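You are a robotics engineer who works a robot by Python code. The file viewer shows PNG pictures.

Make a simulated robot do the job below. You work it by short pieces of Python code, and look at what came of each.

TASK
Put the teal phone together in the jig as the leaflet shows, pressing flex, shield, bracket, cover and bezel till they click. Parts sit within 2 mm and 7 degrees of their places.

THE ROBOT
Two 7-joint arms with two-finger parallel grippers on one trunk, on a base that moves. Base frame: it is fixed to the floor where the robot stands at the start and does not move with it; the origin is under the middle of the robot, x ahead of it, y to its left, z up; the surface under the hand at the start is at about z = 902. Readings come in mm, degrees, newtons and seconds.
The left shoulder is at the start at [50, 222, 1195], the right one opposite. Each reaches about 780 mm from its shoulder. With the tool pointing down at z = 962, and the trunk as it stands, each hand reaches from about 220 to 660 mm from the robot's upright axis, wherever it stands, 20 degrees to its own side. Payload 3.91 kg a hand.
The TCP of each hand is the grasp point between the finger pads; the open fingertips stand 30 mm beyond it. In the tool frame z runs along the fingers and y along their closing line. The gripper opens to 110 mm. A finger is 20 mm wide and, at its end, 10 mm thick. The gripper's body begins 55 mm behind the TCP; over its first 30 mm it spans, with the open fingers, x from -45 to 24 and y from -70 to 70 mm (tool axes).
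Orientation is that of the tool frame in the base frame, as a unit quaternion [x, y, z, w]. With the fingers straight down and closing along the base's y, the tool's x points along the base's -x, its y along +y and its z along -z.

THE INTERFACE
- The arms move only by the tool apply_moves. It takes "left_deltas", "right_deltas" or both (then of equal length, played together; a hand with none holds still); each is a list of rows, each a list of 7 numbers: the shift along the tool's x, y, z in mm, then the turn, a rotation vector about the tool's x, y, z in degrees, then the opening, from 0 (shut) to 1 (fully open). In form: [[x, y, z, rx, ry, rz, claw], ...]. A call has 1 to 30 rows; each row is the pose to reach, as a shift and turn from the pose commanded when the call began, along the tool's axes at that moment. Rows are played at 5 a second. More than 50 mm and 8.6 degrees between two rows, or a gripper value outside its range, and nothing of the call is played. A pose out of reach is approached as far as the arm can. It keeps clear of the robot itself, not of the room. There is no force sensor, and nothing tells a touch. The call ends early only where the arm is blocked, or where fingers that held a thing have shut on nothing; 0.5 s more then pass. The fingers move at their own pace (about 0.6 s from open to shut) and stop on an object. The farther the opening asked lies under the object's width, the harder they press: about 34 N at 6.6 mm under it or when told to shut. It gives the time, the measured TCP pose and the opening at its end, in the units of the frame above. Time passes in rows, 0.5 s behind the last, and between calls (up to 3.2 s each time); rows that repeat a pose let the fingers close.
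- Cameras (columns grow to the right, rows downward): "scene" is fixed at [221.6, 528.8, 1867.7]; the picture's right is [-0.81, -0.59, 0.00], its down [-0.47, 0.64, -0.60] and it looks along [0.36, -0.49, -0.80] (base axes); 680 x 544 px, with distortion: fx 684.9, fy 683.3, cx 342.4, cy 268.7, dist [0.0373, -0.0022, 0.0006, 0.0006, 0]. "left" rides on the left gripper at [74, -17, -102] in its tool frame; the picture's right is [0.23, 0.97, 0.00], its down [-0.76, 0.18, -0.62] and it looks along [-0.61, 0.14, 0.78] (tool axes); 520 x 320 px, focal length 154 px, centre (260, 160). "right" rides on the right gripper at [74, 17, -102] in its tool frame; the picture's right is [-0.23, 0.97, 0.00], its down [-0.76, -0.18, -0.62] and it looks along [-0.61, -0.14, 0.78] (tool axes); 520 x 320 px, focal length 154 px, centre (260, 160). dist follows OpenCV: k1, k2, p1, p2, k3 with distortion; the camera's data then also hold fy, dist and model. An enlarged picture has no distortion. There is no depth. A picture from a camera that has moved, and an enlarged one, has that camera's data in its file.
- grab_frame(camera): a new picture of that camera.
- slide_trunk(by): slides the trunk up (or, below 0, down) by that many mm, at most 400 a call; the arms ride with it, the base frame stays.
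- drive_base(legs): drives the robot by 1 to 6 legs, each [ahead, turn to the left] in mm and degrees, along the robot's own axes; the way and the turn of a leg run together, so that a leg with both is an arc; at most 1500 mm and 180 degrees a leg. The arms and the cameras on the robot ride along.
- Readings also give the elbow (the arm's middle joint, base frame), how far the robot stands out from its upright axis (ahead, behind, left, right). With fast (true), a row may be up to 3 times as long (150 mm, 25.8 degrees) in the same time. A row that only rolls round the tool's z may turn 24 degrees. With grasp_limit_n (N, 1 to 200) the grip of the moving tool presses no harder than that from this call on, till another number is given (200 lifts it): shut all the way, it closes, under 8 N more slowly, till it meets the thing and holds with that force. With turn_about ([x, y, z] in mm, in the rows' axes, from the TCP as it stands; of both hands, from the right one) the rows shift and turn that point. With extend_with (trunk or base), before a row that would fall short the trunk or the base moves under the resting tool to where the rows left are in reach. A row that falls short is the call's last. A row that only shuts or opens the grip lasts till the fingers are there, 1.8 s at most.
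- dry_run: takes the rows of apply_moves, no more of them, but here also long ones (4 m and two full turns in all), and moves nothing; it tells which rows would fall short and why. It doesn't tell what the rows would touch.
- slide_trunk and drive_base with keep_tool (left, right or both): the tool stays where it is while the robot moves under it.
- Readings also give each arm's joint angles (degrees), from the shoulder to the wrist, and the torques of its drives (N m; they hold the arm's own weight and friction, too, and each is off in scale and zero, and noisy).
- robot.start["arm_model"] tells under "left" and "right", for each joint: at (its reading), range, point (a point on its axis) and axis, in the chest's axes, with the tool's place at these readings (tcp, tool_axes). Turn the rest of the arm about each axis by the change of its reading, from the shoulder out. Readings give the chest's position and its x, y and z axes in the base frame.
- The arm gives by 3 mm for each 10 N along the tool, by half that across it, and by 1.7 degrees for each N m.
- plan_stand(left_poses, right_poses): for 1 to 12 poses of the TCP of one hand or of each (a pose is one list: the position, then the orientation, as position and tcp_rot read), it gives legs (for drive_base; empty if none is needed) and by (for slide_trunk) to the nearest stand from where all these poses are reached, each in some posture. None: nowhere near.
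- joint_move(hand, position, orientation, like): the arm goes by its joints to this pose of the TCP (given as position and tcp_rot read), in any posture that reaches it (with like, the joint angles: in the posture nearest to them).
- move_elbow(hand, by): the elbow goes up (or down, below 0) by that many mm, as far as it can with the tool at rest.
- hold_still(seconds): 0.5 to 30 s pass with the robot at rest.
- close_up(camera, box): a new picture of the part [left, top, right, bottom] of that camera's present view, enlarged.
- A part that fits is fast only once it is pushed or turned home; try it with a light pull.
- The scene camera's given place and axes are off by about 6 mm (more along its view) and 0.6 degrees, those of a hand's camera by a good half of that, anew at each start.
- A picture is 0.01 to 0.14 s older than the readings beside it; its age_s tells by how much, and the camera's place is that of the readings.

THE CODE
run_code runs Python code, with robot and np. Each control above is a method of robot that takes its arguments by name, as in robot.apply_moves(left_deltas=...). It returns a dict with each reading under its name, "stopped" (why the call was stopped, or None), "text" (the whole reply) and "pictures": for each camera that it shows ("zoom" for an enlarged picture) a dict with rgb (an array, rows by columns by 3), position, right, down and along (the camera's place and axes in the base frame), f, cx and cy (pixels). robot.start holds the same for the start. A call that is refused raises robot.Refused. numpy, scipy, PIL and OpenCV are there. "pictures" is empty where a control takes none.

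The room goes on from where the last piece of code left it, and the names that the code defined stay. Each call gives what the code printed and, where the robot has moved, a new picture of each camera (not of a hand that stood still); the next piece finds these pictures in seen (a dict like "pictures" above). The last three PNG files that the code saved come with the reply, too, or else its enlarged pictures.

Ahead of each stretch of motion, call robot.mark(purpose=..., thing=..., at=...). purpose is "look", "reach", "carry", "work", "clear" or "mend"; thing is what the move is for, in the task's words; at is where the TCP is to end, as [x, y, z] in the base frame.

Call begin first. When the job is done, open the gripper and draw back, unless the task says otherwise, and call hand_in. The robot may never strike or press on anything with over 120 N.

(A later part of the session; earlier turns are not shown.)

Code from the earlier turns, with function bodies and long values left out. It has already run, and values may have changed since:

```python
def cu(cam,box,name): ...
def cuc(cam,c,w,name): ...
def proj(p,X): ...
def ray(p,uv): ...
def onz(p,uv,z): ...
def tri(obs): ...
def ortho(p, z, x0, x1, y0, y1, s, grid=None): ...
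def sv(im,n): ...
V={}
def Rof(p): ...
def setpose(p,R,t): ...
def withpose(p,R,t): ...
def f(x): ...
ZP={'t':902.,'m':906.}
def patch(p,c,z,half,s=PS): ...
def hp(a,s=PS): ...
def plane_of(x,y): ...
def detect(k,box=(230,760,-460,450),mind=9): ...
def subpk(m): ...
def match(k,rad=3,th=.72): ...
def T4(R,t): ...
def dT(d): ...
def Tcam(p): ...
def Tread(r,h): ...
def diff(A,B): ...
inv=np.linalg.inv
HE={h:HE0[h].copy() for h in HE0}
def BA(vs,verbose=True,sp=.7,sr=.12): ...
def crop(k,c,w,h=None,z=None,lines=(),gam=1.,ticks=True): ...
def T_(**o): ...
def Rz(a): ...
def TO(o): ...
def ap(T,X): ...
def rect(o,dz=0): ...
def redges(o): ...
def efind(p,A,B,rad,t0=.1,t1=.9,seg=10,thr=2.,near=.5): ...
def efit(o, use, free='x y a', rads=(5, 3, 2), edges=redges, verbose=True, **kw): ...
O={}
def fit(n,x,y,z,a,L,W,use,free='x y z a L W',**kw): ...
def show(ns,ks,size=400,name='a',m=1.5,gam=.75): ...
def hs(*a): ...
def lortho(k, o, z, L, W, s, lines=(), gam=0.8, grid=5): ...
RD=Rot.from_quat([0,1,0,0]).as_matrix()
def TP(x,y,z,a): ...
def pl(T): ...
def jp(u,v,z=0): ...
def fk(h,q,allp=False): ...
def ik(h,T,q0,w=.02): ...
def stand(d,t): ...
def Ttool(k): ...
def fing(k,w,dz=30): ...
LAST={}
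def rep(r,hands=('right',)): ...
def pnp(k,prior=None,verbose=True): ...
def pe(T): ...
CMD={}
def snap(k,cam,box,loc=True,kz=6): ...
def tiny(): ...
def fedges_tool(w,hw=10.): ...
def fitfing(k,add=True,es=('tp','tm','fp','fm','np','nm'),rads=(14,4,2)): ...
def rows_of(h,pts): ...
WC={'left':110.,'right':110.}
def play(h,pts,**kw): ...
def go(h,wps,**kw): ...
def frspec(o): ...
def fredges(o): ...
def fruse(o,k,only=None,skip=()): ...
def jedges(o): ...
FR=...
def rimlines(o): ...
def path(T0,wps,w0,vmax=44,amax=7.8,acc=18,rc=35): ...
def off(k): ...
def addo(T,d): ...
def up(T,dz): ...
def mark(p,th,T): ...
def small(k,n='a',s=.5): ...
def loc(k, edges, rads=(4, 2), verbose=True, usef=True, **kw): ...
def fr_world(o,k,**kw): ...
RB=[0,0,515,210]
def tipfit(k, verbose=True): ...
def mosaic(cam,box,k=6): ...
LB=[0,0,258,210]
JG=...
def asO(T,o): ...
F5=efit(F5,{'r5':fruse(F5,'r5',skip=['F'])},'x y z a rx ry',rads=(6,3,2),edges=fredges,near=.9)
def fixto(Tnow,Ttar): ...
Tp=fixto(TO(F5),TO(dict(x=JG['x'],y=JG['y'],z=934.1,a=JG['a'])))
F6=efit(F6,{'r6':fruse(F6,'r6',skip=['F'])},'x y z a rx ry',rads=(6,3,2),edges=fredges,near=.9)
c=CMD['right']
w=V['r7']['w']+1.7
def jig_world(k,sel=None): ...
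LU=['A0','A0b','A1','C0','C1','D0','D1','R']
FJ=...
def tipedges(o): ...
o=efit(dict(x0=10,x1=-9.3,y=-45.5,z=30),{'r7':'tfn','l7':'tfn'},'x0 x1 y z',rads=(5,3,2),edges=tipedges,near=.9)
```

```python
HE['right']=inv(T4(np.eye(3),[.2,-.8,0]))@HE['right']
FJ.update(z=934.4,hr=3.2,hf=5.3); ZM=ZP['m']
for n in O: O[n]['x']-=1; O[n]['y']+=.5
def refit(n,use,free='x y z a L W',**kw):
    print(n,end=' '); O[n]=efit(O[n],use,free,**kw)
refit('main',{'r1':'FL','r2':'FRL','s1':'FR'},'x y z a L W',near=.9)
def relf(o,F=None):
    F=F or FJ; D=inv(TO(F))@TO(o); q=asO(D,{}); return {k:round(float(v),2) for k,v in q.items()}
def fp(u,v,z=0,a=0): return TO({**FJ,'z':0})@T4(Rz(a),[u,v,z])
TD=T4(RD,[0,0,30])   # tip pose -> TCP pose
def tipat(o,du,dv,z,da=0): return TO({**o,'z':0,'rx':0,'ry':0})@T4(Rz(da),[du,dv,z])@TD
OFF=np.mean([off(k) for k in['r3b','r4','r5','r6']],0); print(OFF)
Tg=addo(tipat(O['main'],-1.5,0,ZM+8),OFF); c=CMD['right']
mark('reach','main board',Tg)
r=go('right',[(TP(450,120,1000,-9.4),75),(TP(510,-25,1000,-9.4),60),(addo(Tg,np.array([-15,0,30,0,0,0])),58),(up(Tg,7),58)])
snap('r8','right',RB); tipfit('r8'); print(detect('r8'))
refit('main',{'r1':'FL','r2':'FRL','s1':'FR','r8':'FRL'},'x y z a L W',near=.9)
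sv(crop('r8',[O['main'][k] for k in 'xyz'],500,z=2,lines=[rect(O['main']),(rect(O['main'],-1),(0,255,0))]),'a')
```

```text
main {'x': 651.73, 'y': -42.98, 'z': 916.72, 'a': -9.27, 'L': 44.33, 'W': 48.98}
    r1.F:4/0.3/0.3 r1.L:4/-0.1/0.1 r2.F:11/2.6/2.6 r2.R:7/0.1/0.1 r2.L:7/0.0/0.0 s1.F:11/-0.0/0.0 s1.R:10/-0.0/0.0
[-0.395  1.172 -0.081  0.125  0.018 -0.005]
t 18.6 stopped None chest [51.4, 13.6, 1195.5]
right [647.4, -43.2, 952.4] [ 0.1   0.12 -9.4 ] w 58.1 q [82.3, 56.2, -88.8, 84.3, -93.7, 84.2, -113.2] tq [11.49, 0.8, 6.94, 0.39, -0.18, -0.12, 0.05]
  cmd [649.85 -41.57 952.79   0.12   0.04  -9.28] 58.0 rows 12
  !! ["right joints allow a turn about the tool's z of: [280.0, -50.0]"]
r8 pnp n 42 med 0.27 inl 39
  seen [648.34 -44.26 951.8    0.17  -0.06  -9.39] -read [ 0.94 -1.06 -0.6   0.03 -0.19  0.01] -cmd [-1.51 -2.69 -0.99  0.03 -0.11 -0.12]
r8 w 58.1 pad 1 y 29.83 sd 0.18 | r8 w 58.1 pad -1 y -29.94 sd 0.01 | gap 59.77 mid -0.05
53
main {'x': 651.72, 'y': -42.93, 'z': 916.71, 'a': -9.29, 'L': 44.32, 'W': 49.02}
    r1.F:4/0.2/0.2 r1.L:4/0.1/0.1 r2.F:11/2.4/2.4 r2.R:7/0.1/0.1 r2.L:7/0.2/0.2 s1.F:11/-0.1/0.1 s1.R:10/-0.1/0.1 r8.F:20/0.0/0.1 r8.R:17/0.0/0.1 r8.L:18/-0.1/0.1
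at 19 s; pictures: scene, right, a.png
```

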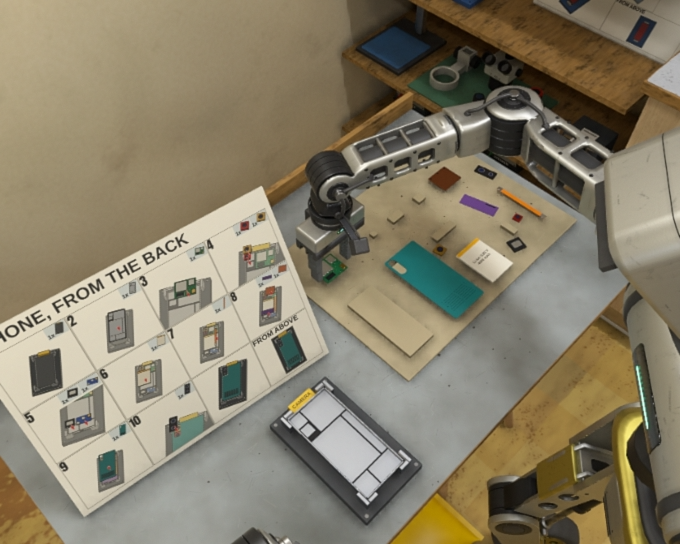

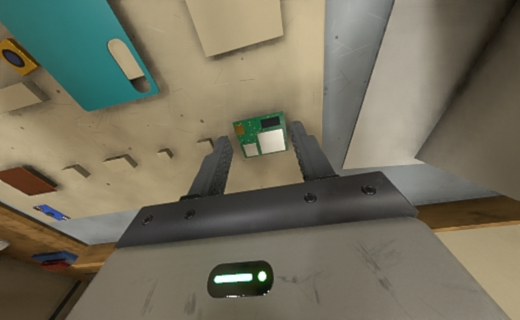

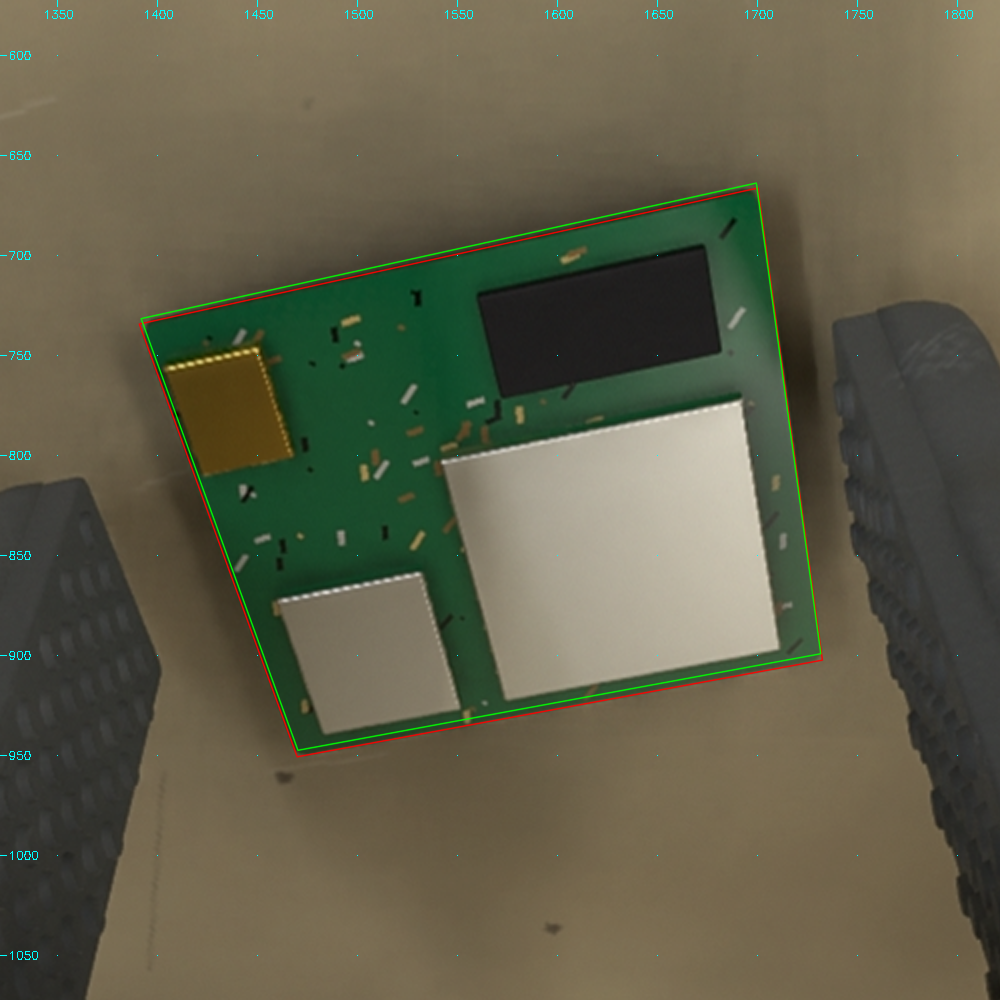

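```python
def bedges(o):
    E=redges(o); r=rect(o,-o['h']); E.update(Fb=(r[0],r[1]),Rb=(r[1],r[2]),Nb=(r[2],r[3]),Lb=(r[3],r[0])); return E
def buse(o,k,es='FRNL'):
    c=ap(inv(TO(o)),V[k]['position']); face=dict(F=c[0]>o['L']/2,N=c[0]<-o['L']/2,L=c[1]>o['W']/2,R=c[1]<-o['W']/2); u=[]
    for e in es:
        e=(e,.12,.88) if isinstance(e,str) else e
        u.append((e[0]+('b' if face[e[0]] else ''),)+tuple(e[1:]))
    return u
def bfit(o,use,free='x y a',**kw):
    kw.setdefault('near',.9)
    return efit(o,{k:buse(o,k,es) for k,es in use.items()},free,edges=bedges,**kw)
def box(o): return [rect(o),(rect(o,-o['h']),(0,255,0))]
def xyz(o): return [o[k] for k in 'xyz']
O['main']=bfit({**O['main'],'h':1,'L':44,'W':49},{'r1':'FRNL','r2':'NRL','s1':'FRNL','r8':'FRNL'},'x y z a h')
Tg=tipat(O['main'],-1.5,0,ZM+7.7)
Tc_=fixto(Ttool('r8'),Tg)
r=play('right',[(up(Tc_,d),58) for d in(4,1.5,.3,0)])
snap('r9','right',RB); print(pe(Tg)); print(LAST['chest axes']); tiny()
```

```text
{'x': 651.78, 'y': -42.93, 'z': 916.83, 'a': -9.29, 'L': 44, 'W': 49, 'h': 0.16}
    r1.F:4/0.2/0.2 r1.Rb:5/-0.0/0.1 r1.Nb:7/-0.1/0.1 r1.L:4/0.1/0.1 r2.Nb:12/-0.0/0.0 r2.R:7/0.1/0.1 r2.L:7/0.3/0.3 s1.F:11/-0.2/0.2 s1.R:10/0.0/0.1 s1.Nb:11/0.5/0.5 s1.Lb:10/0.2/0.2 r8.F:20/0.0/0.0 r8.R:17/0.1/0.1 r8.Nb:24/-2.3/2.3 r8.L:17/-0.0/0.1
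t 19.5 stopped None chest [51.4, 13.8, 1195.4]
right [653.0, -41.0, 947.6] [ 0.    0.   -9.29] w 58.1 q [81.9, 55.1, -88.9, 82.6, -93.9, 83.7, -113.8] tq [11.54, 0.76, 6.72, 0.04, -0.14, -0.11, -0.01]
  cmd [651.8  -39.99 946.55  -0.05   0.1   -9.17] 58 rows 4
  !! ["right joints allow a turn about the tool's z of: [280.0, -50.0]"]
r9 pnp n 45 med 0.21 inl 38
  seen [652.41 -40.99 946.89   0.16  -0.09  -9.36] -read [-0.59  0.01 -0.71  0.15 -0.11 -0.07] -cmd [ 0.61 -0.99  0.34  0.18 -0.22 -0.18]
[650.3  -42.69 945.57   0.     0.    -9.29]
[[0.8733, 0.4871, -0.0001], [-0.4871, 0.8733, 0.0], [0.0001, 0.0001, 1.0]]
at 20 s; pictures: scene, right, z.png
```

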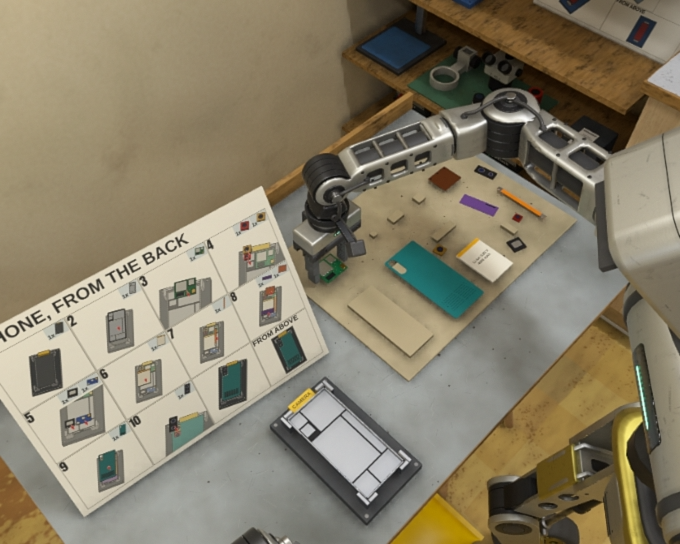

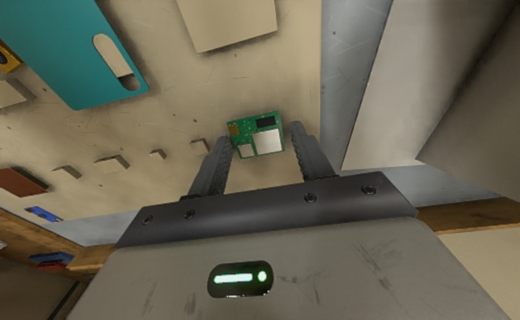

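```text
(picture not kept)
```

```python
for k in['r2','r3b','r4','r5','r6','r7','r8','r9']: print(k,np.round(off(k),2))
OFF=np.array([-.6,1.2,-.1,0,.08,.05])
Tc_=addo(Tg,OFF)
r=play('right',[(Tc_,55),(Tc_,53)])
snap('r10','right',RB); print(pe(Tg)); tiny()
```

```text
r2 [-0.45  0.03  0.66  0.19  0.07  0.13]
r3b [-0.35  0.95 -0.26  0.32  0.05  0.09]
r4 [-0.27  0.67  0.31  0.03 -0.18  0.03]
r5 [-0.38  1.63 -0.16  0.1   0.1  -0.16]
r6 [-0.58  1.44 -0.22  0.04  0.1   0.02]
r7 [ 0.46 -0.66 -0.59  0.03  0.14  0.04]
r8 [ 1.51  2.69  0.99 -0.03  0.11  0.12]
r9 [-0.61  0.99 -0.34 -0.18  0.22  0.18]
t 20.1 stopped None chest [51.3, 13.6, 1195.4]
right [649.4, -40.5, 946.0] [-0.01  0.11 -9.4 ] w 52.5 q [81.7, 55.3, -89.0, 83.1, -93.9, 83.7, -113.5] tq [11.53, 1.18, 7.1, 0.35, -0.14, -0.13, 0.03]
  cmd [649.7  -41.49 945.47  -0.01   0.08  -9.24] 53 rows 2
  !! ["right joints allow a turn about the tool's z of: [280.0, -50.0]"]
r10 pnp n 47 med 0.25 inl 42
  seen [650.   -41.78 945.42  -0.05   0.07  -9.4 ] -read [ 0.6  -1.28 -0.58 -0.05 -0.04  0.  ] -cmd [ 0.3  -0.29 -0.05 -0.04 -0.01 -0.16]
[650.3  -42.69 945.57   0.     0.    -9.29]
at 20 s; pictures: scene, right, z.png
```

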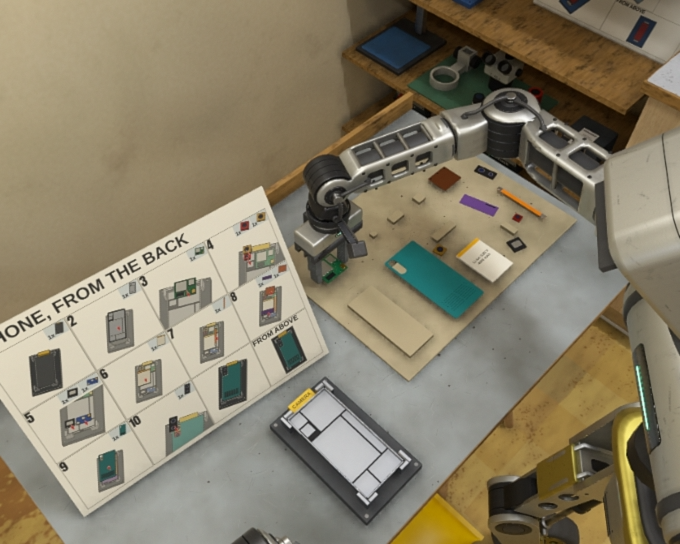

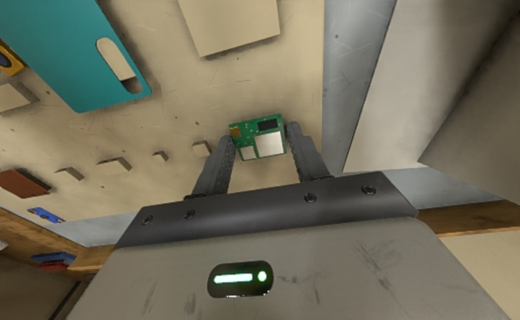

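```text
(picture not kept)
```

```python
r=play('right',[(CMD['right'],0)],grasp_limit_n=8)
snap('r11','right',RB)
M11=bfit({**O['main'],'h':1},{'r11':['F','N',('R',.05,.3),('R',.8,.95),('L',.05,.25),('L',.75,.95)]},'x y a',rads=(10,4,2))
sv(crop('r11',xyz(M11),500,z=1.6,lines=box(M11)),'a')
```

```text
t 20.9 stopped None chest [51.4, 13.7, 1195.4]
right [649.5, -40.5, 945.9] [-0.01  0.11 -9.4 ] w 48.8 q [81.7, 55.3, -89.0, 83.1, -93.9, 83.7, -113.5] tq [11.9, 0.59, 6.97, 0.16, -0.08, -0.03, 0.01]
  cmd [649.7  -41.49 945.47  -0.01   0.08  -9.24] 0 rows 1
  !! ["right joints allow a turn about the tool's z of: [280.0, -50.0]"]
r11 pnp n 47 med 0.25 inl 42
  seen [650.06 -41.88 945.36  -0.02   0.05  -9.41] -read [ 0.56 -1.38 -0.54 -0.02 -0.06 -0.01] -cmd [ 0.36 -0.39 -0.11 -0.01 -0.02 -0.17]
{'x': 652.03, 'y': -42.1, 'z': 916.83, 'a': -9.46, 'L': 44, 'W': 49, 'h': 1}
    r11.F:20/-0.4/0.4 r11.Nb:24/-0.1/0.1 r11.R:5/0.2/0.2 r11.R:4/-0.1/0.1 r11.L:5/0.7/0.7 r11.L:4/-0.0/0.0
at 21 s; pictures: scene, right, a.png
```

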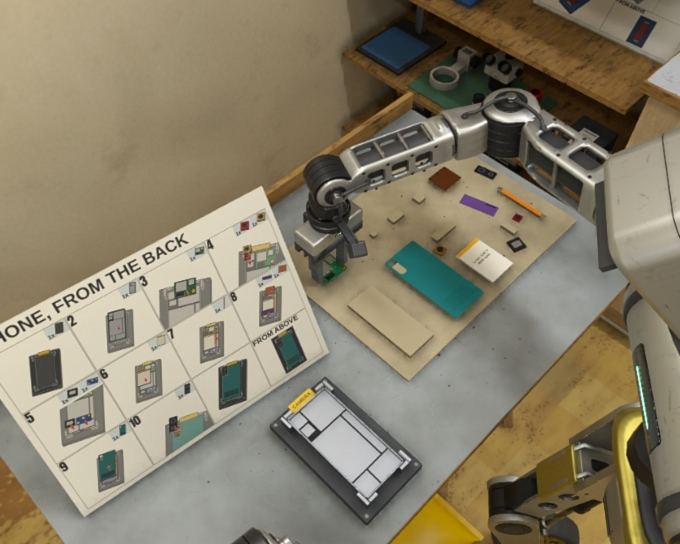

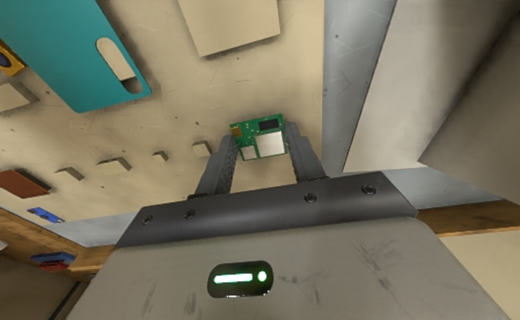

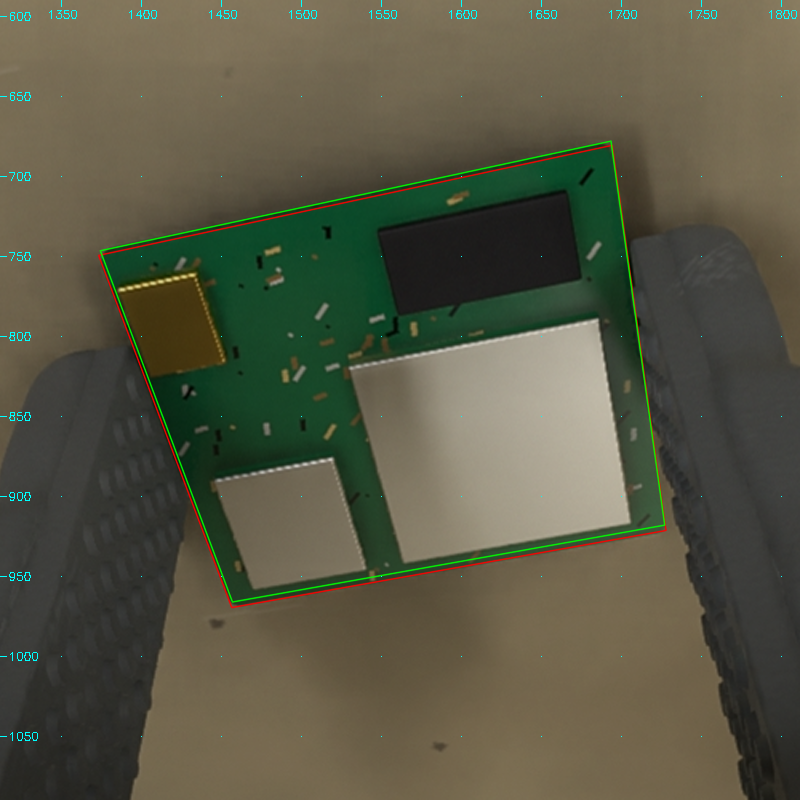

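```python
def held(k,o):
    G=inv(Ttool(k))@TO(o); q=asO(TD@G,{}); print('in tip frame',{a:round(float(b),2) for a,b in q.items()}); return G
def place(G,u,v,a,zt):
    q=asO(TD@G,{}); return fp(u,v,zt,a)@inv(T4(Rz(q['a']),[q['x'],q['y'],0]))@TD
def soft(T,w=None,d=2.5): return [(up(T,d),w),(T,w,1.8)]
G=held('r11',M11)
OFF=np.array([-.45,1.1,-.1,0.03,.06,.05])
Tp=place(G,56.6,-11.1,0,934.9); Th=addo(up(Tp,5.5),OFF); c=CMD['right']
mark('carry','main board',Tp)
r=go('right',[(up(c,30),None),(TP(510,-25,990,-9.4),None),(TP(480,120,990,-9.4),None),(up(Th,15),None)]+soft(Th))
def partin(k,G,o,es,**kw):
    q=asO(Ttool(k)@G,o); q2=bfit(q,{k:es},'x y a',verbose=False,rads=(6,3,2),**kw)
    print('slip',np.round(diff(TO(q2),TO(q)),2),'part',relf(q2),'tip z',round(Ttool(k)[2,3]-30,2)); return q2
ESm=['F','N',('R',.05,.3),('R',.8,.95),('L',.05,.25),('L',.75,.95)]
snap('r12','right',RB); loc('r12',fr_world(FJ,'r12',only=['A0','A0b','A1','B0','D0','D1','r0','r1','s0','L','R']),near=.9)
M12=partin('r12',G,M11,ESm)
sv(crop('r12',xyz(M12),800,z=1,lines=box(M12)),'a')
```

```text
in tip frame {'x': 2.01, 'y': 0.11, 'z': 1.47, 'a': -0.05, 'ry': -0.05, 'rx': 0.02}
t 24.0 stopped None chest [51.9, 12.8, 1193.7]
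right [496.6, 185.2, 969.9] [-0.01  0.11 -9.4 ] w 48.8 q [84.8, 22.5, -89.0, 87.2, -94.7, 88.8, -76.8] tq [13.17, 0.47, 6.87, 0.42, -0.17, -0.15, 0.06]
  cmd [495.96 184.47 970.3    0.02   0.06  -9.55] 0.0 rows 13
  !! ["right joints allow a turn about the tool's z of: [250.0, -90.0]"]
r12 pnp n 64 med 0.21 inl 62
  seen [496.9  184.86 970.9   -0.02   0.06  -9.38] -read [ 0.3  -0.34  1.   -0.02 -0.05  0.02] -cmd [ 0.94  0.39  0.6  -0.04  0.    0.16]
r12 loc feat 64 0.12 edges -0.0 -0.2 -0.0 -0.3 0.3 0.5 0.1 0.1
  seen [496.93 184.88 970.91  -0.02   0.08  -9.38] -read [ 0.33 -0.32  1.01 -0.02 -0.03  0.02] -cmd [ 0.97  0.41  0.61 -0.04  0.02  0.16]
slip [ 0.   -0.03  0.    0.   -0.   -0.12] part {'x': 56.83, 'y': -9.56, 'z': 7.98, 'a': 0.1, 'ry': 0.03, 'rx': 0.0} tip z 940.91
at 24 s; pictures: scene, right, a.png
```

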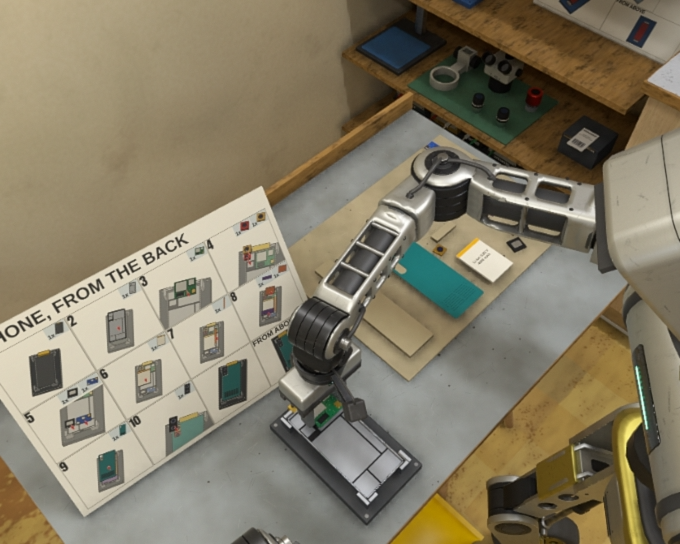

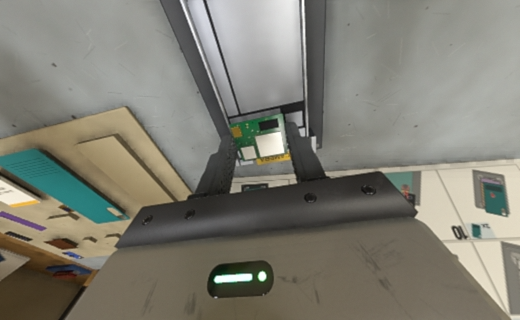

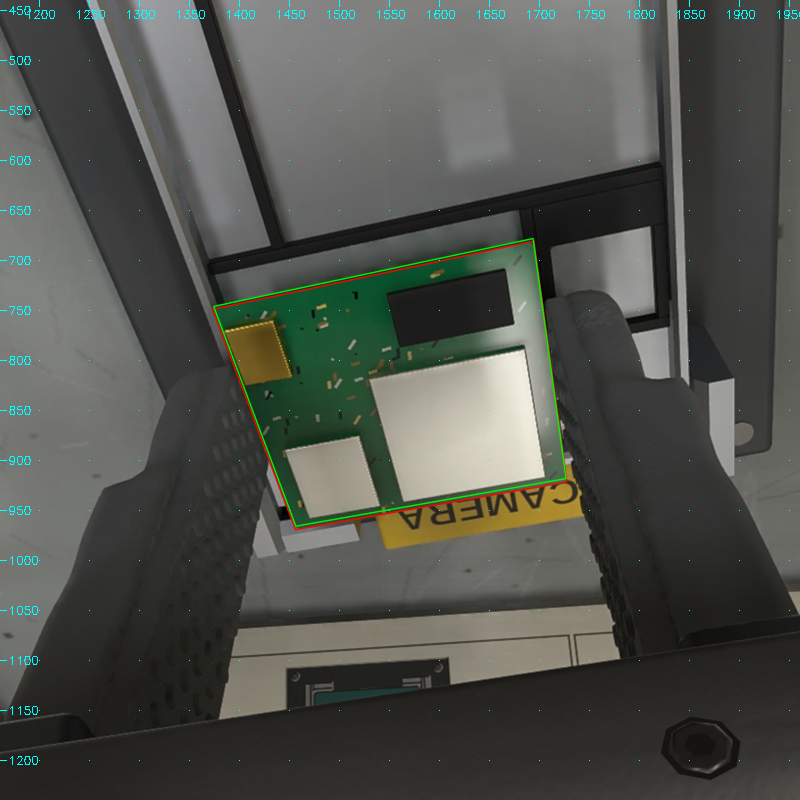

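```python
OFF=np.array([-.5,.7,-.2,0.03,.04,.0])
def settle(k,Tt,g=.5,w=None,steps=None):
    d=g*off(k)+(1-g)*OFF; Tn=addo(Tt,d); c=CMD['right']; dz=c[2,3]-Tn[2,3]; w=WC['right'] if w is None else w
    steps=steps or ((.6,.25,.05,0,0) if dz>2 else (.3,0,0))
    return play('right',[(up(Tn,dz*s),w) for s in steps])
def lookj(k,only,extra=(),F=None):
    snap(k,'right',RB,loc=False); match(k,rad=5); pnp(k,verbose=False); match(k,rad=1.6); pnp(k,verbose=False)
    loc(k,fr_world(FJ,k,only=only)+list(extra),near=.9)
r=settle('r12',Tp)
ON=['A0','A0b','A1','B0','D0','D1','r0','L','R']
lookj('r13',ON); M13=partin('r13',G,M11,ESm); tiny()
```

```text
t 25.0 stopped None chest [51.8, 12.7, 1193.7]
right [495.4, 183.5, 965.1] [-0.01  0.11 -9.76] w 48.8 q [84.2, 22.9, -89.3, 87.8, -95.2, 88.2, -76.1] tq [13.16, -0.19, 6.56, 0.35, -0.02, 0.0, 0.02]
  cmd [495.67 183.52 964.5    0.03   0.01  -9.68] 0.0 rows 5
  !! ["right joints allow a turn about the tool's z of: [250.0, -90.0]"]
r13 loc feat 60 0.17 edges 0.0 -0.2 -0.0 -0.3 0.2 0.1
  seen [495.78 182.51 964.18  -0.03   0.06  -9.86] -read [ 0.38 -0.99 -0.92 -0.03 -0.05 -0.11] -cmd [ 0.11 -1.01 -0.31 -0.06  0.06 -0.18]
slip [-0.01  0.01  0.   -0.    0.    0.04] part {'x': 56.08, 'y': -12.08, 'z': 1.26, 'a': -0.23, 'ry': 0.01, 'rx': -0.01} tip z 934.18
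at 25 s; pictures: scene, right, z.png
```

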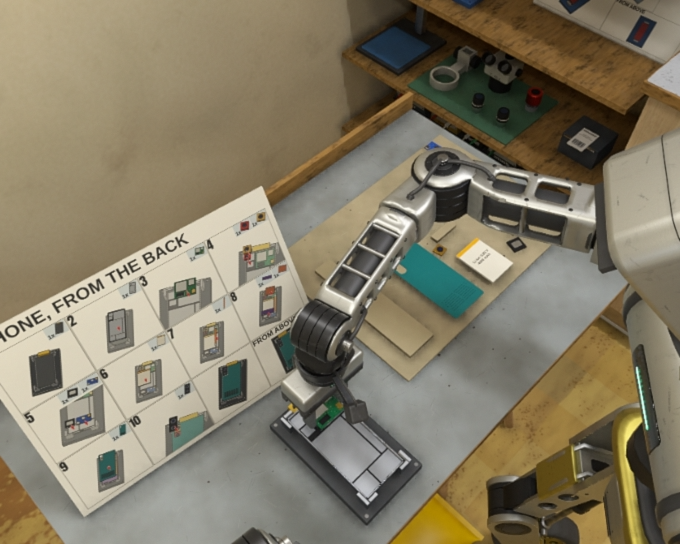

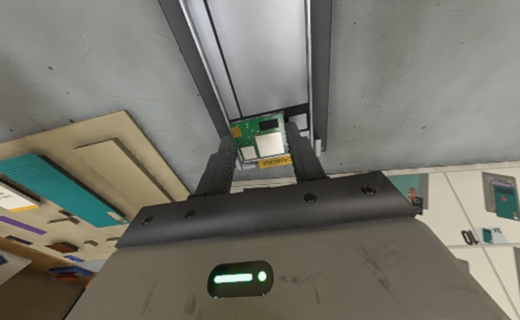

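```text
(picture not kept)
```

```python
OFF=np.array([-.3,1.0,.1,0.04,0,.08])
r=settle('r13',Tp,g=.8,steps=(0,0))
lookj('r14',ON); M14=partin('r14',G,M11,ESm); tiny()
```

```text
t 25.5 stopped None chest [51.9, 12.8, 1193.7]
right [495.6, 184.2, 965.3] [-0.13  0.22 -9.29] w 48.8 q [84.3, 22.6, -89.3, 87.4, -95.1, 88.3, -76.6] tq [13.77, -0.15, 7.42, 0.11, 0.01, 0.02, -0.03]
  cmd [496.26 184.38 965.17   0.06  -0.04  -9.43] 0.0 rows 2
  !! ["right joints allow a turn about the tool's z of: [250.0, -90.0]"]
r14 loc feat 62 0.15 edges -0.0 -0.2 -0.0 -0.3 0.2 0.1
  seen [495.85 183.93 964.94  -0.12   0.06  -9.36] -read [ 0.25 -0.27 -0.36 -0.01 -0.16 -0.07] -cmd [-0.42 -0.44 -0.23 -0.16  0.12  0.07]
slip [-0.    0.02  0.   -0.    0.   -0.  ] part {'x': 55.92, 'y': -10.67, 'z': 2.01, 'a': 0.23, 'ry': 0.0, 'rx': -0.09} tip z 934.94
at 26 s; pictures: scene, z.png
```

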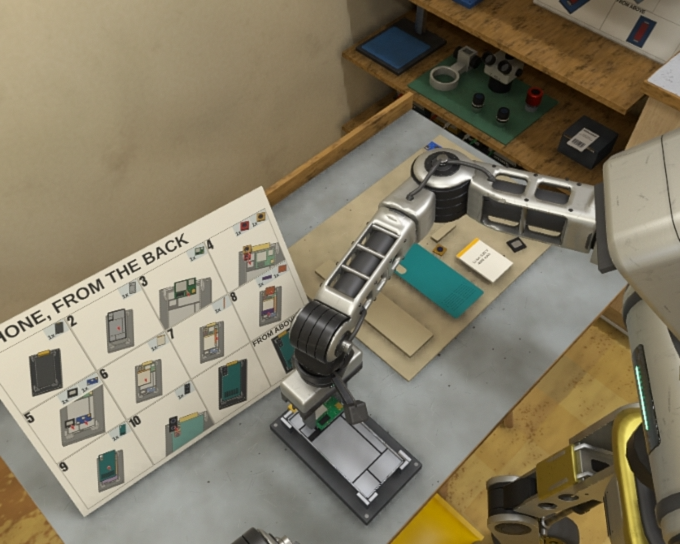

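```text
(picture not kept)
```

```python
r=robot.hold_still(seconds=1.0); rep(r)
lookj('r15',ON); M15=partin('r15',G,M11,ESm); tiny()
```

```text
t 26.5 stopped None chest [51.9, 12.7, 1193.7]
right [495.7, 184.2, 965.5] [-0.01  0.11 -9.29] w 48.8 q [84.3, 22.6, -89.3, 87.4, -95.1, 88.3, -76.7] tq [13.41, 0.38, 7.08, 0.33, -0.08, -0.05, 0.0]
r15 loc feat 58 0.14 edges 0.0 -0.2 -0.0 -0.3 0.1 0.1
  seen [495.94 183.88 965.13  -0.05   0.07  -9.36] -read [ 0.24 -0.32 -0.37 -0.05 -0.04 -0.07] -cmd [-0.32 -0.5  -0.04 -0.09  0.12  0.08]
slip [-0.    0.01  0.   -0.   -0.   -0.05] part {'x': 56.01, 'y': -10.68, 'z': 2.2, 'a': 0.19, 'ry': 0.01, 'rx': -0.03} tip z 935.13
at 27 s; pictures: scene, z.png
```

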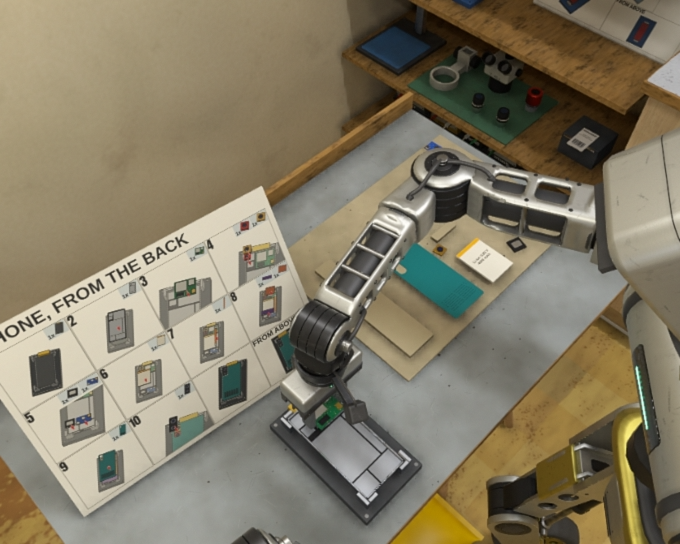

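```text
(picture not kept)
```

```python
def nudge(du,dv,dz=0,da=0,n=2):
    d=Rz(FJ['a'])@[du,dv,dz]; return play('right',[(addo(CMD['right'],np.r_[d,0,0,da]),WC['right'])]*n)
r=nudge(.6,-.4,-.3)
lookj('r16',ON); M16=partin('r16',G,M11,ESm); tiny()
```

```text
t 27.0 stopped None chest [51.9, 12.7, 1193.7]
right [495.7, 184.1, 965.5] [-0.01  0.11 -9.29] w 48.8 q [84.3, 22.6, -89.3, 87.4, -95.1, 88.3, -76.7] tq [13.5, 0.21, 7.06, 0.3, -0.07, -0.04, 0.01]
  cmd [496.79 183.88 964.87   0.06  -0.04  -9.43] 0.0 rows 2
  !! ["right joints allow a turn about the tool's z of: [250.0, -90.0]"]
r16 loc feat 59 0.17 edges -0.0 -0.2 -0.0 -0.3 0.1 0.1
  seen [495.97 183.86 965.12  -0.06   0.06  -9.37] -read [ 0.27 -0.24 -0.38 -0.05 -0.04 -0.08] -cmd [-0.81 -0.03  0.25 -0.1   0.12  0.07]
slip [-0.    0.01  0.   -0.   -0.   -0.05] part {'x': 56.05, 'y': -10.7, 'z': 2.2, 'a': 0.18, 'ry': 0.01, 'rx': -0.03} tip z 935.12
at 27 s; pictures: scene, z.png
```

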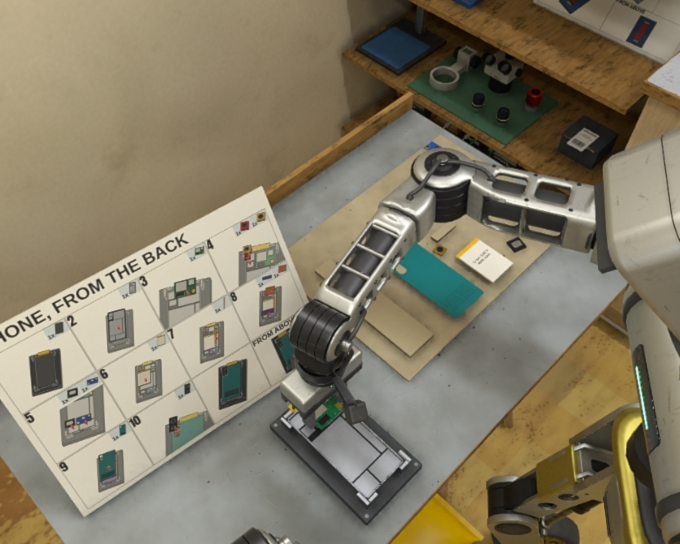

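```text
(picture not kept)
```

```python
r=nudge(.5,-.35,0)
lookj('r17',ON); M17=partin('r17',G,M11,ESm); tiny()
```

```text
t 27.5 stopped None chest [51.9, 12.7, 1193.7]
right [497.3, 182.8, 964.4] [-0.01  0.11 -9.29] w 48.8 q [84.2, 22.8, -89.4, 87.5, -95.2, 88.2, -76.8] tq [13.34, 0.34, 6.84, 0.37, -0.05, -0.04, -0.01]
  cmd [497.22 183.46 964.87   0.06  -0.04  -9.43] 0.0 rows 2
  !! ["right joints allow a turn about the tool's z of: [250.0, -90.0]"]
r17 loc feat 59 0.15 edges -0.0 -0.2 -0.0 -0.3 0.2 0.1
  seen [496.58 183.   964.21  -0.05   0.06  -9.36] -read [-0.72  0.2  -0.19 -0.05 -0.04 -0.07] -cmd [-0.64 -0.45 -0.66 -0.1   0.12  0.07]
slip [-0.01 -0.01  0.    0.   -0.   -0.07] part {'x': 56.8, 'y': -11.46, 'z': 1.28, 'a': 0.17, 'ry': 0.01, 'rx': -0.03} tip z 934.21
at 28 s; pictures: scene, z.png
```

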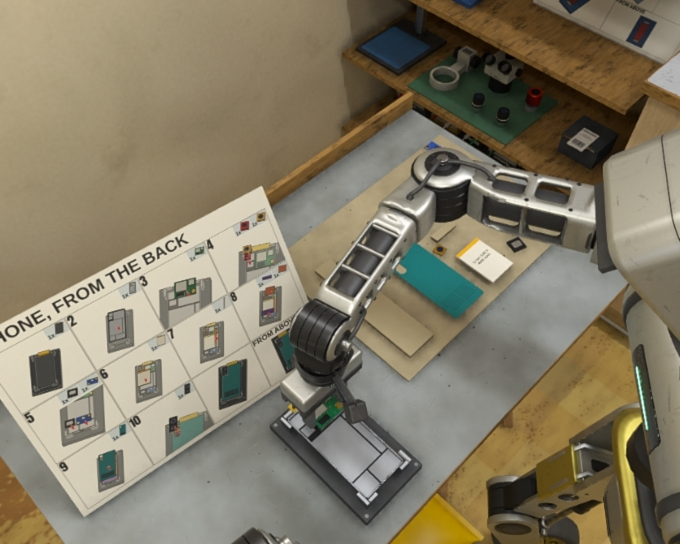

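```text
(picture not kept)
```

```python
c=CMD['right']; mark('clear','main board',up(c,25))
r=play('right',[(c,54)])
lookj('r18',ON)
Mq=bfit(asO(fp(56.6,-11.2,930.1),M11),{'r18':['F','N',('L',.05,.5)]},'x y a',rads=(6,3,2)); print(relf(Mq))
sv(crop('r18',xyz(Mq),500,z=1.8,lines=box(Mq)[:1]),'a')
```

```text
t 28.1 stopped None chest [51.9, 12.7, 1193.7]
right [497.3, 182.8, 964.4] [-0.12  0.1  -9.29] w 53.7 q [84.2, 22.8, -89.4, 87.5, -95.2, 88.2, -76.8] tq [13.35, 0.08, 7.1, 0.28, -0.05, -0.06, 0.0]
  cmd [497.22 183.46 964.87   0.06  -0.04  -9.43] 54 rows 1
  !! ["right joints allow a turn about the tool's z of: [250.0, -90.0]"]
r18 loc feat 62 0.38 edges 0.5 -0.1 0.1 0.4 0.6 0.4
  seen [496.58 183.21 964.24  -0.15   0.01  -9.38] -read [-0.72  0.41 -0.16 -0.04 -0.09 -0.09] -cmd [-0.64 -0.25 -0.63 -0.2   0.08  0.06]
{'x': 498.84, 'y': 183.58, 'z': np.float64(930.1), 'a': -9.3, 'L': 44, 'W': 49, 'h': 1, 'ry': np.float64(0.0), 'rx': np.float64(0.0)}
    r18.F:20/1.4/1.4 r18.Nb:24/0.1/0.1 r18.L:11/0.0/0.2
{'x': 56.95, 'y': -10.61, 'z': -4.3, 'a': 0.35, 'ry': 0.0, 'rx': 0.0}
at 28 s; pictures: scene, right, a.png
```

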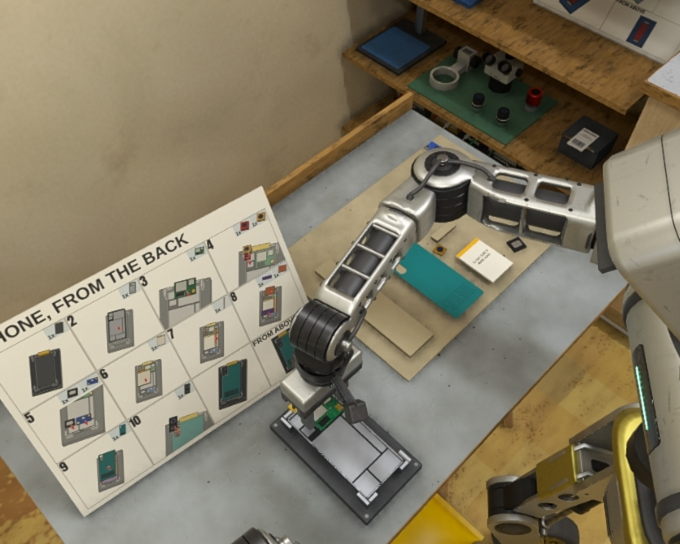

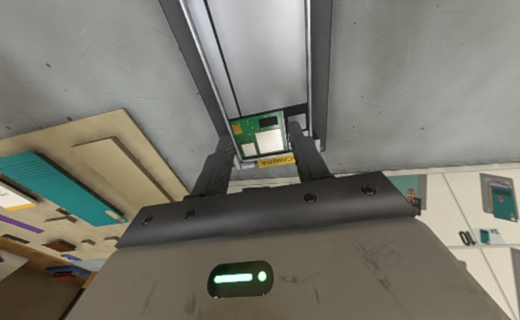

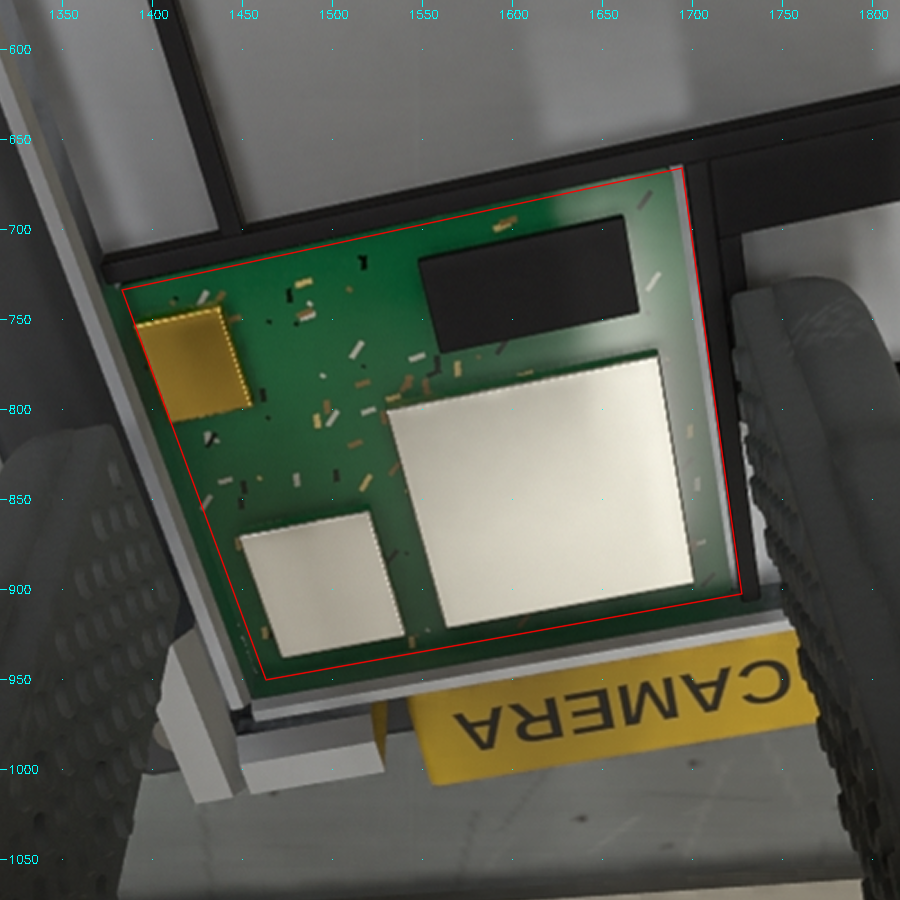

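```python
O['ycam']=bfit({**O['ycam'],'h':4.2,'L':19,'W':19,'z':ZM+4.2},{k:'FRNL' for k in['l0','r0','r1','r2','r3b','s1']},'x y z a L W h',rads=(4,3,2))
O['rcam']=bfit({**O['rcam'],'h':4.2,'L':15,'W':15,'z':ZM+4.2},{k:'FRNL' for k in['l0','r0','r1','r2','s1']},'x y z a L W h',rads=(4,3,2))
O['cover']=bfit({**O['cover'],'h':1,'L':162,'W':76,'z':ZM+9},{k:'FRNL' for k in['l0','r1','s1']},'x y z a L W h',rads=(4,3,2))
O['spk']=bfit({**O['spk'],'h':3.5,'L':26,'W':27,'z':ZM+3.5},{k:'FRNL' for k in['r0','r2','s1']},'x y z a L W h',rads=(4,3,2))
O['batt']=bfit({**O['batt'],'h':4.6,'L':81,'W':58,'z':ZM+12.6},{k:'FRNL' for k in['r0','r1','r2','s1']},'x y z a L W h',rads=(4,3,2))
y=O['ycam']; cv=rect({**O['cover'],'z':ZM+8})
sv(hs(*[lortho(k,y,ZM+8,(-40,40),(-40,40),7,lines=[rect({**y,'z':ZM+8})]) for k in['r0','r2','s1']]),'a')
y=O['rcam']
sv(hs(*[lortho(k,y,ZM+8,(-55,25),(-45,85),5,lines=[rect({**y,'z':ZM+8}),rect({**O['spk'],'z':ZM+8})],grid=10) for k in['r0','s1']]),'b')
```

```text
{'x': 518.14, 'y': -194.23, 'z': 911.95, 'a': -1.25, 'L': 18.79, 'W': 18.74, 'h': 4.01}
    l0.F:4/-0.3/0.3 l0.R:4/-0.4/0.4 l0.Nb:4/-0.2/0.2 l0.Lb:4/-0.0/0.0 r0.F:3/-0.1/0.1 r0.Rb:2/1.4/1.4 r0.Nb:3/0.1/0.1 r0.L:2/0.1/0.1 r1.F:4/0.3/0.3 r1.R:4/0.3/0.3 r1.Nb:4/0.4/0.4 r1.Lb:3/2.4/2.4 r2.F:4/-0.1/0.1 r2.R:5/-0.1/0.1 r2.Nb:4/-0.2/0.2 r2.Lb:5/0.1/0.1 r3b.F:5/0.1/0.1 r3b.R:6/0.0/0.0 r3b.Nb:5/0.1/0.1 r3b.Lb:6/-0.1/0.6 s1.F:2/-0.6/0.6 s1.Nb:3/-0.1/0.1 s1.Lb:4/-0.0/0.1
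{'x': 440.72, 'y': -343.11, 'z': 911.87, 'a': 0.05, 'L': 14.82, 'W': 14.86, 'h': 3.87}
    l0.F:4/-0.1/0.1 l0.R:5/-0.1/0.1 l0.Nb:4/0.0/0.3 l0.Lb:5/-0.1/0.1 r0.F:2/0.2/0.2 r0.R:2/0.1/0.1 r0.Nb:2/0.2/0.2 r0.Lb:2/-0.0/0.0 r1.F:4/0.0/0.0 r1.R:5/-0.0/0.0 r1.Nb:4/0.1/0.1 r1.Lb:5/0.0/0.0 r2.F:2/0.2/0.2 r2.R:5/0.1/0.1 r2.N:2/-0.3/0.3 r2.Lb:5/-0.0/0.0 s1.F:2/-0.0/0.0 s1.R:3/-0.0/0.0 s1.Nb:2/1.0/1.3 s1.Lb:3/0.1/0.1
{'x': 493.85, 'y': -130.17, 'z': 916.94, 'a': -9.26, 'L': 162.01, 'W': 76.06, 'h': -0.12}
    l0.F:15/-0.0/0.0 l0.R:38/-0.1/0.1 l0.Nb:21/-0.0/0.1 l0.Lb:34/0.1/0.1 r1.F:14/0.2/0.2 r1.R:37/-0.0/0.0 r1.Nb:20/0.2/0.2 r1.L:34/-0.0/0.0 s1.F:17/-0.1/0.1 s1.R:40/0.0/0.0 s1.Nb:17/-0.4/0.4 s1.Lb:40/0.0/0.0
{'x': 413.01, 'y': -284.43, 'z': 911.66, 'a': -27.19, 'L': 25.53, 'W': 26.5, 'h': 3.34}
    r0.F:4/-0.1/0.1 r0.Rb:4/-0.0/0.0 r0.Nb:4/0.3/0.3 r0.L:4/-0.0/0.0 r2.F:8/0.1/0.1 r2.R:9/-0.0/0.0 r2.Nb:9/-0.1/0.1 r2.Lb:9/-0.0/0.0 s1.F:5/-0.2/0.2 s1.R:5/0.0/0.0 s1.Nb:6/0.2/0.2 s1.Lb:5/0.1/0.1
{'x': 441.17, 'y': -213.99, 'z': 920.17, 'a': -9.28, 'L': 80.76, 'W': 57.68, 'h': 3.66}
    r0.F:9/-0.2/0.2 r0.Rb:13/1.3/1.3 r0.Nb:11/0.1/0.1 r0.L:13/0.3/0.3 r1.F:15/-0.1/0.1 r1.R:24/-0.0/0.0 r1.Nb:18/0.0/0.1 r1.Lb:21/-0.0/0.0 r2.F:14/0.1/0.1 r2.R:32/-0.0/0.0 r2.N:18/-0.1/0.1 r2.Lb:32/-0.1/0.1 s1.F:12/0.1/0.1 s1.R:20/0.1/0.1 s1.Nb:12/0.4/0.4 s1.Lb:20/0.2/0.2
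at 28 s; pictures: a.png, b.png
```

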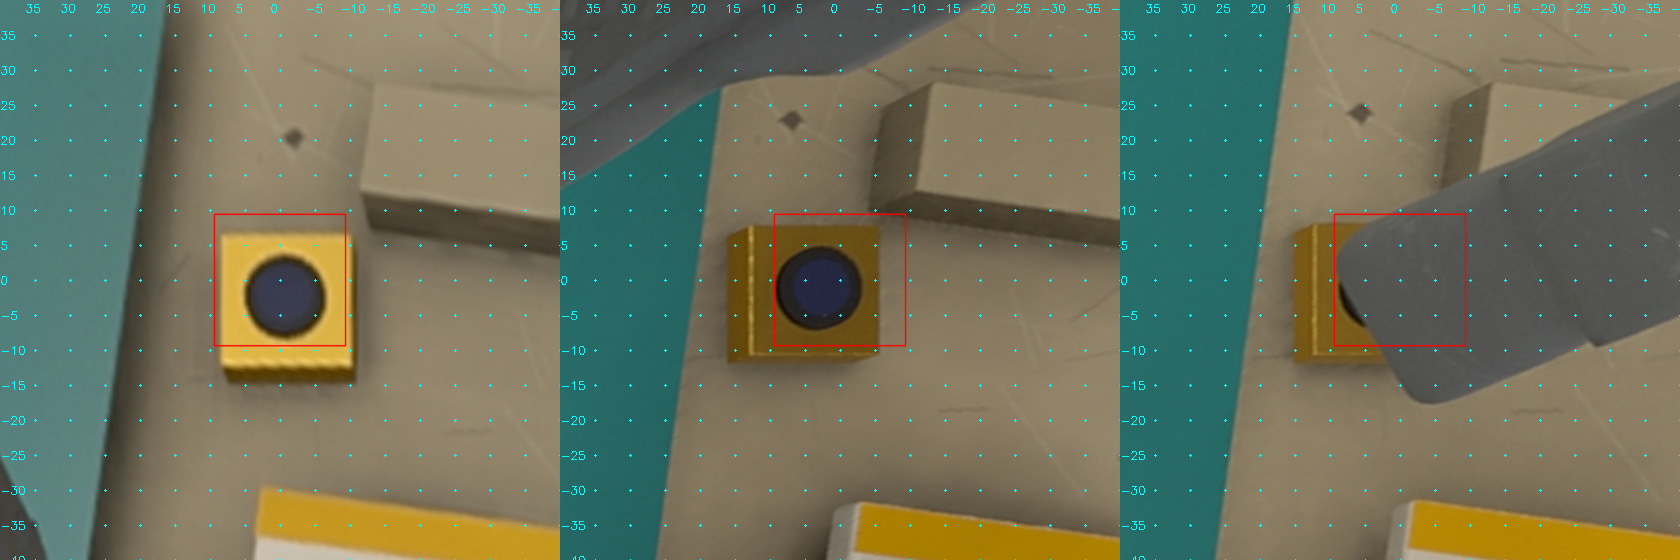

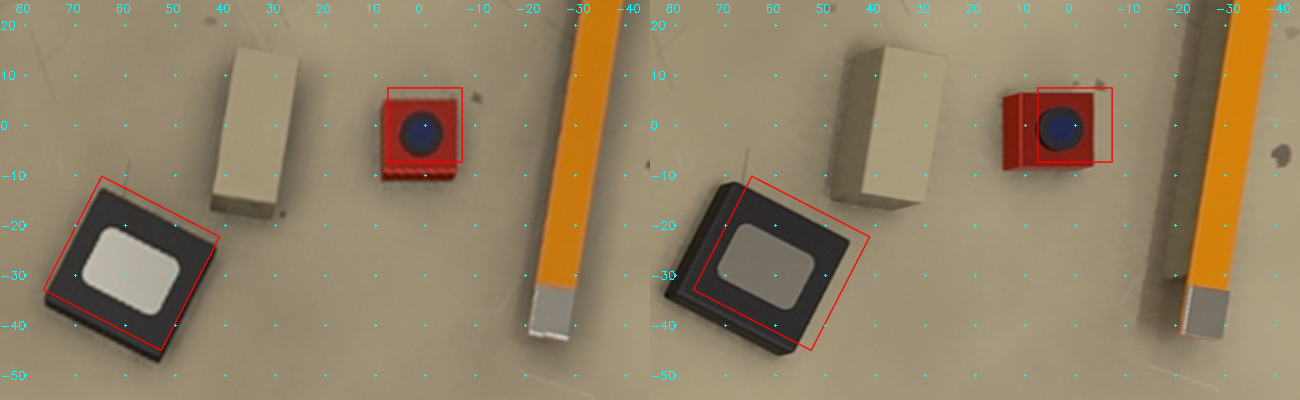

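```python
O['ycam'].update(L=19,W=19,h=4,z=ZM+4); O['rcam'].update(L=15,W=15,h=4,z=ZM+4); O['cover'].update(L=162,W=76,h=1,z=ZM+9)
OFF=np.array([0,.6,.15,0.05,0,.03])
def seq(h,parts):
    # join several stretches into one call list
    T,w=CMD[h],WC[h]; return path(T,parts,w)
c=CMD['right']; r=go('right',[(up(c,14),None)])
Tg=tipat(O['ycam'],0,2.5,ZM+2.3,-90); Tc_=addo(Tg,OFF)
mark('reach','yellow camera',Tg)
wp=[(TP(480,130,1000,-20),45),(TP(505,-140,1000,-85),26),(up(Tc_,25),26),(up(Tc_,10),26,12),(up(Tc_,2),26,6),(Tc_,26,1.5)]
print(robot.dry_run(right_deltas=rows_of('right',seq('right',wp)))['text'])
r=go('right',wp)
snap('r19','right',RB); print(pe(Tg)); print(detect('r19'))
Y=bfit(O['ycam'],{'r19':'FRNL'},'x y a',rads=(6,3,2))
sv(crop('r19',xyz(Y),500,z=1.6,lines=box(Y)),'a')
```

```text
t 28.9 stopped None chest [51.8, 12.8, 1193.7]
right [497.3, 184.4, 979.5] [-0.01  0.11 -9.29] w 53.7 q [85.5, 23.0, -88.5, 87.8, -94.1, 89.6, -76.8] tq [13.81, 0.56, 7.26, -0.01, 0.01, 0.05, -0.03]
  cmd [497.22 183.46 978.87   0.06  -0.04  -9.43] 54.0 rows 2
  !! ["right joints allow a turn about the tool's z of: [250.0, -90.0]"]
every row is in reach
t 32.7 stopped None chest [52.2, 12.8, 1192.6]
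right [518.5, -191.3, 940.8] [  0.     0.   -91.13] w 26.5 q [76.8, 93.9, -90.4, 121.2, -96.3, 78.0, -31.8] tq [4.61, 1.44, 6.22, 0.27, -0.18, -0.15, 0.03]
  cmd [ 518.19 -191.13  940.32   -0.      0.05  -91.22] 26.0 rows 18
  !! ["right joints allow a turn about the tool's z of: [200.0, -140.0]"]
r19 pnp n 40 med 0.29 inl 35
  seen [ 518.65 -192.49  939.84   -0.     -0.01  -91.09] -read [ 0.15 -1.19 -0.96 -0.01  0.    0.05] -cmd [ 0.46 -1.36 -0.48 -0.06  0.    0.13]
[ 518.19 -191.73  940.17    0.      0.    -91.25]
14
{'x': 518.24, 'y': -194.35, 'z': np.float64(911.87), 'a': -1.09, 'L': 19, 'W': 19, 'h': 4}
    r19.Fb:7/0.1/0.1 r19.R:8/1.0/1.0 r19.N:7/0.1/0.1 r19.Lb:9/0.1/0.1
at 33 s; pictures: scene, right, a.png
```

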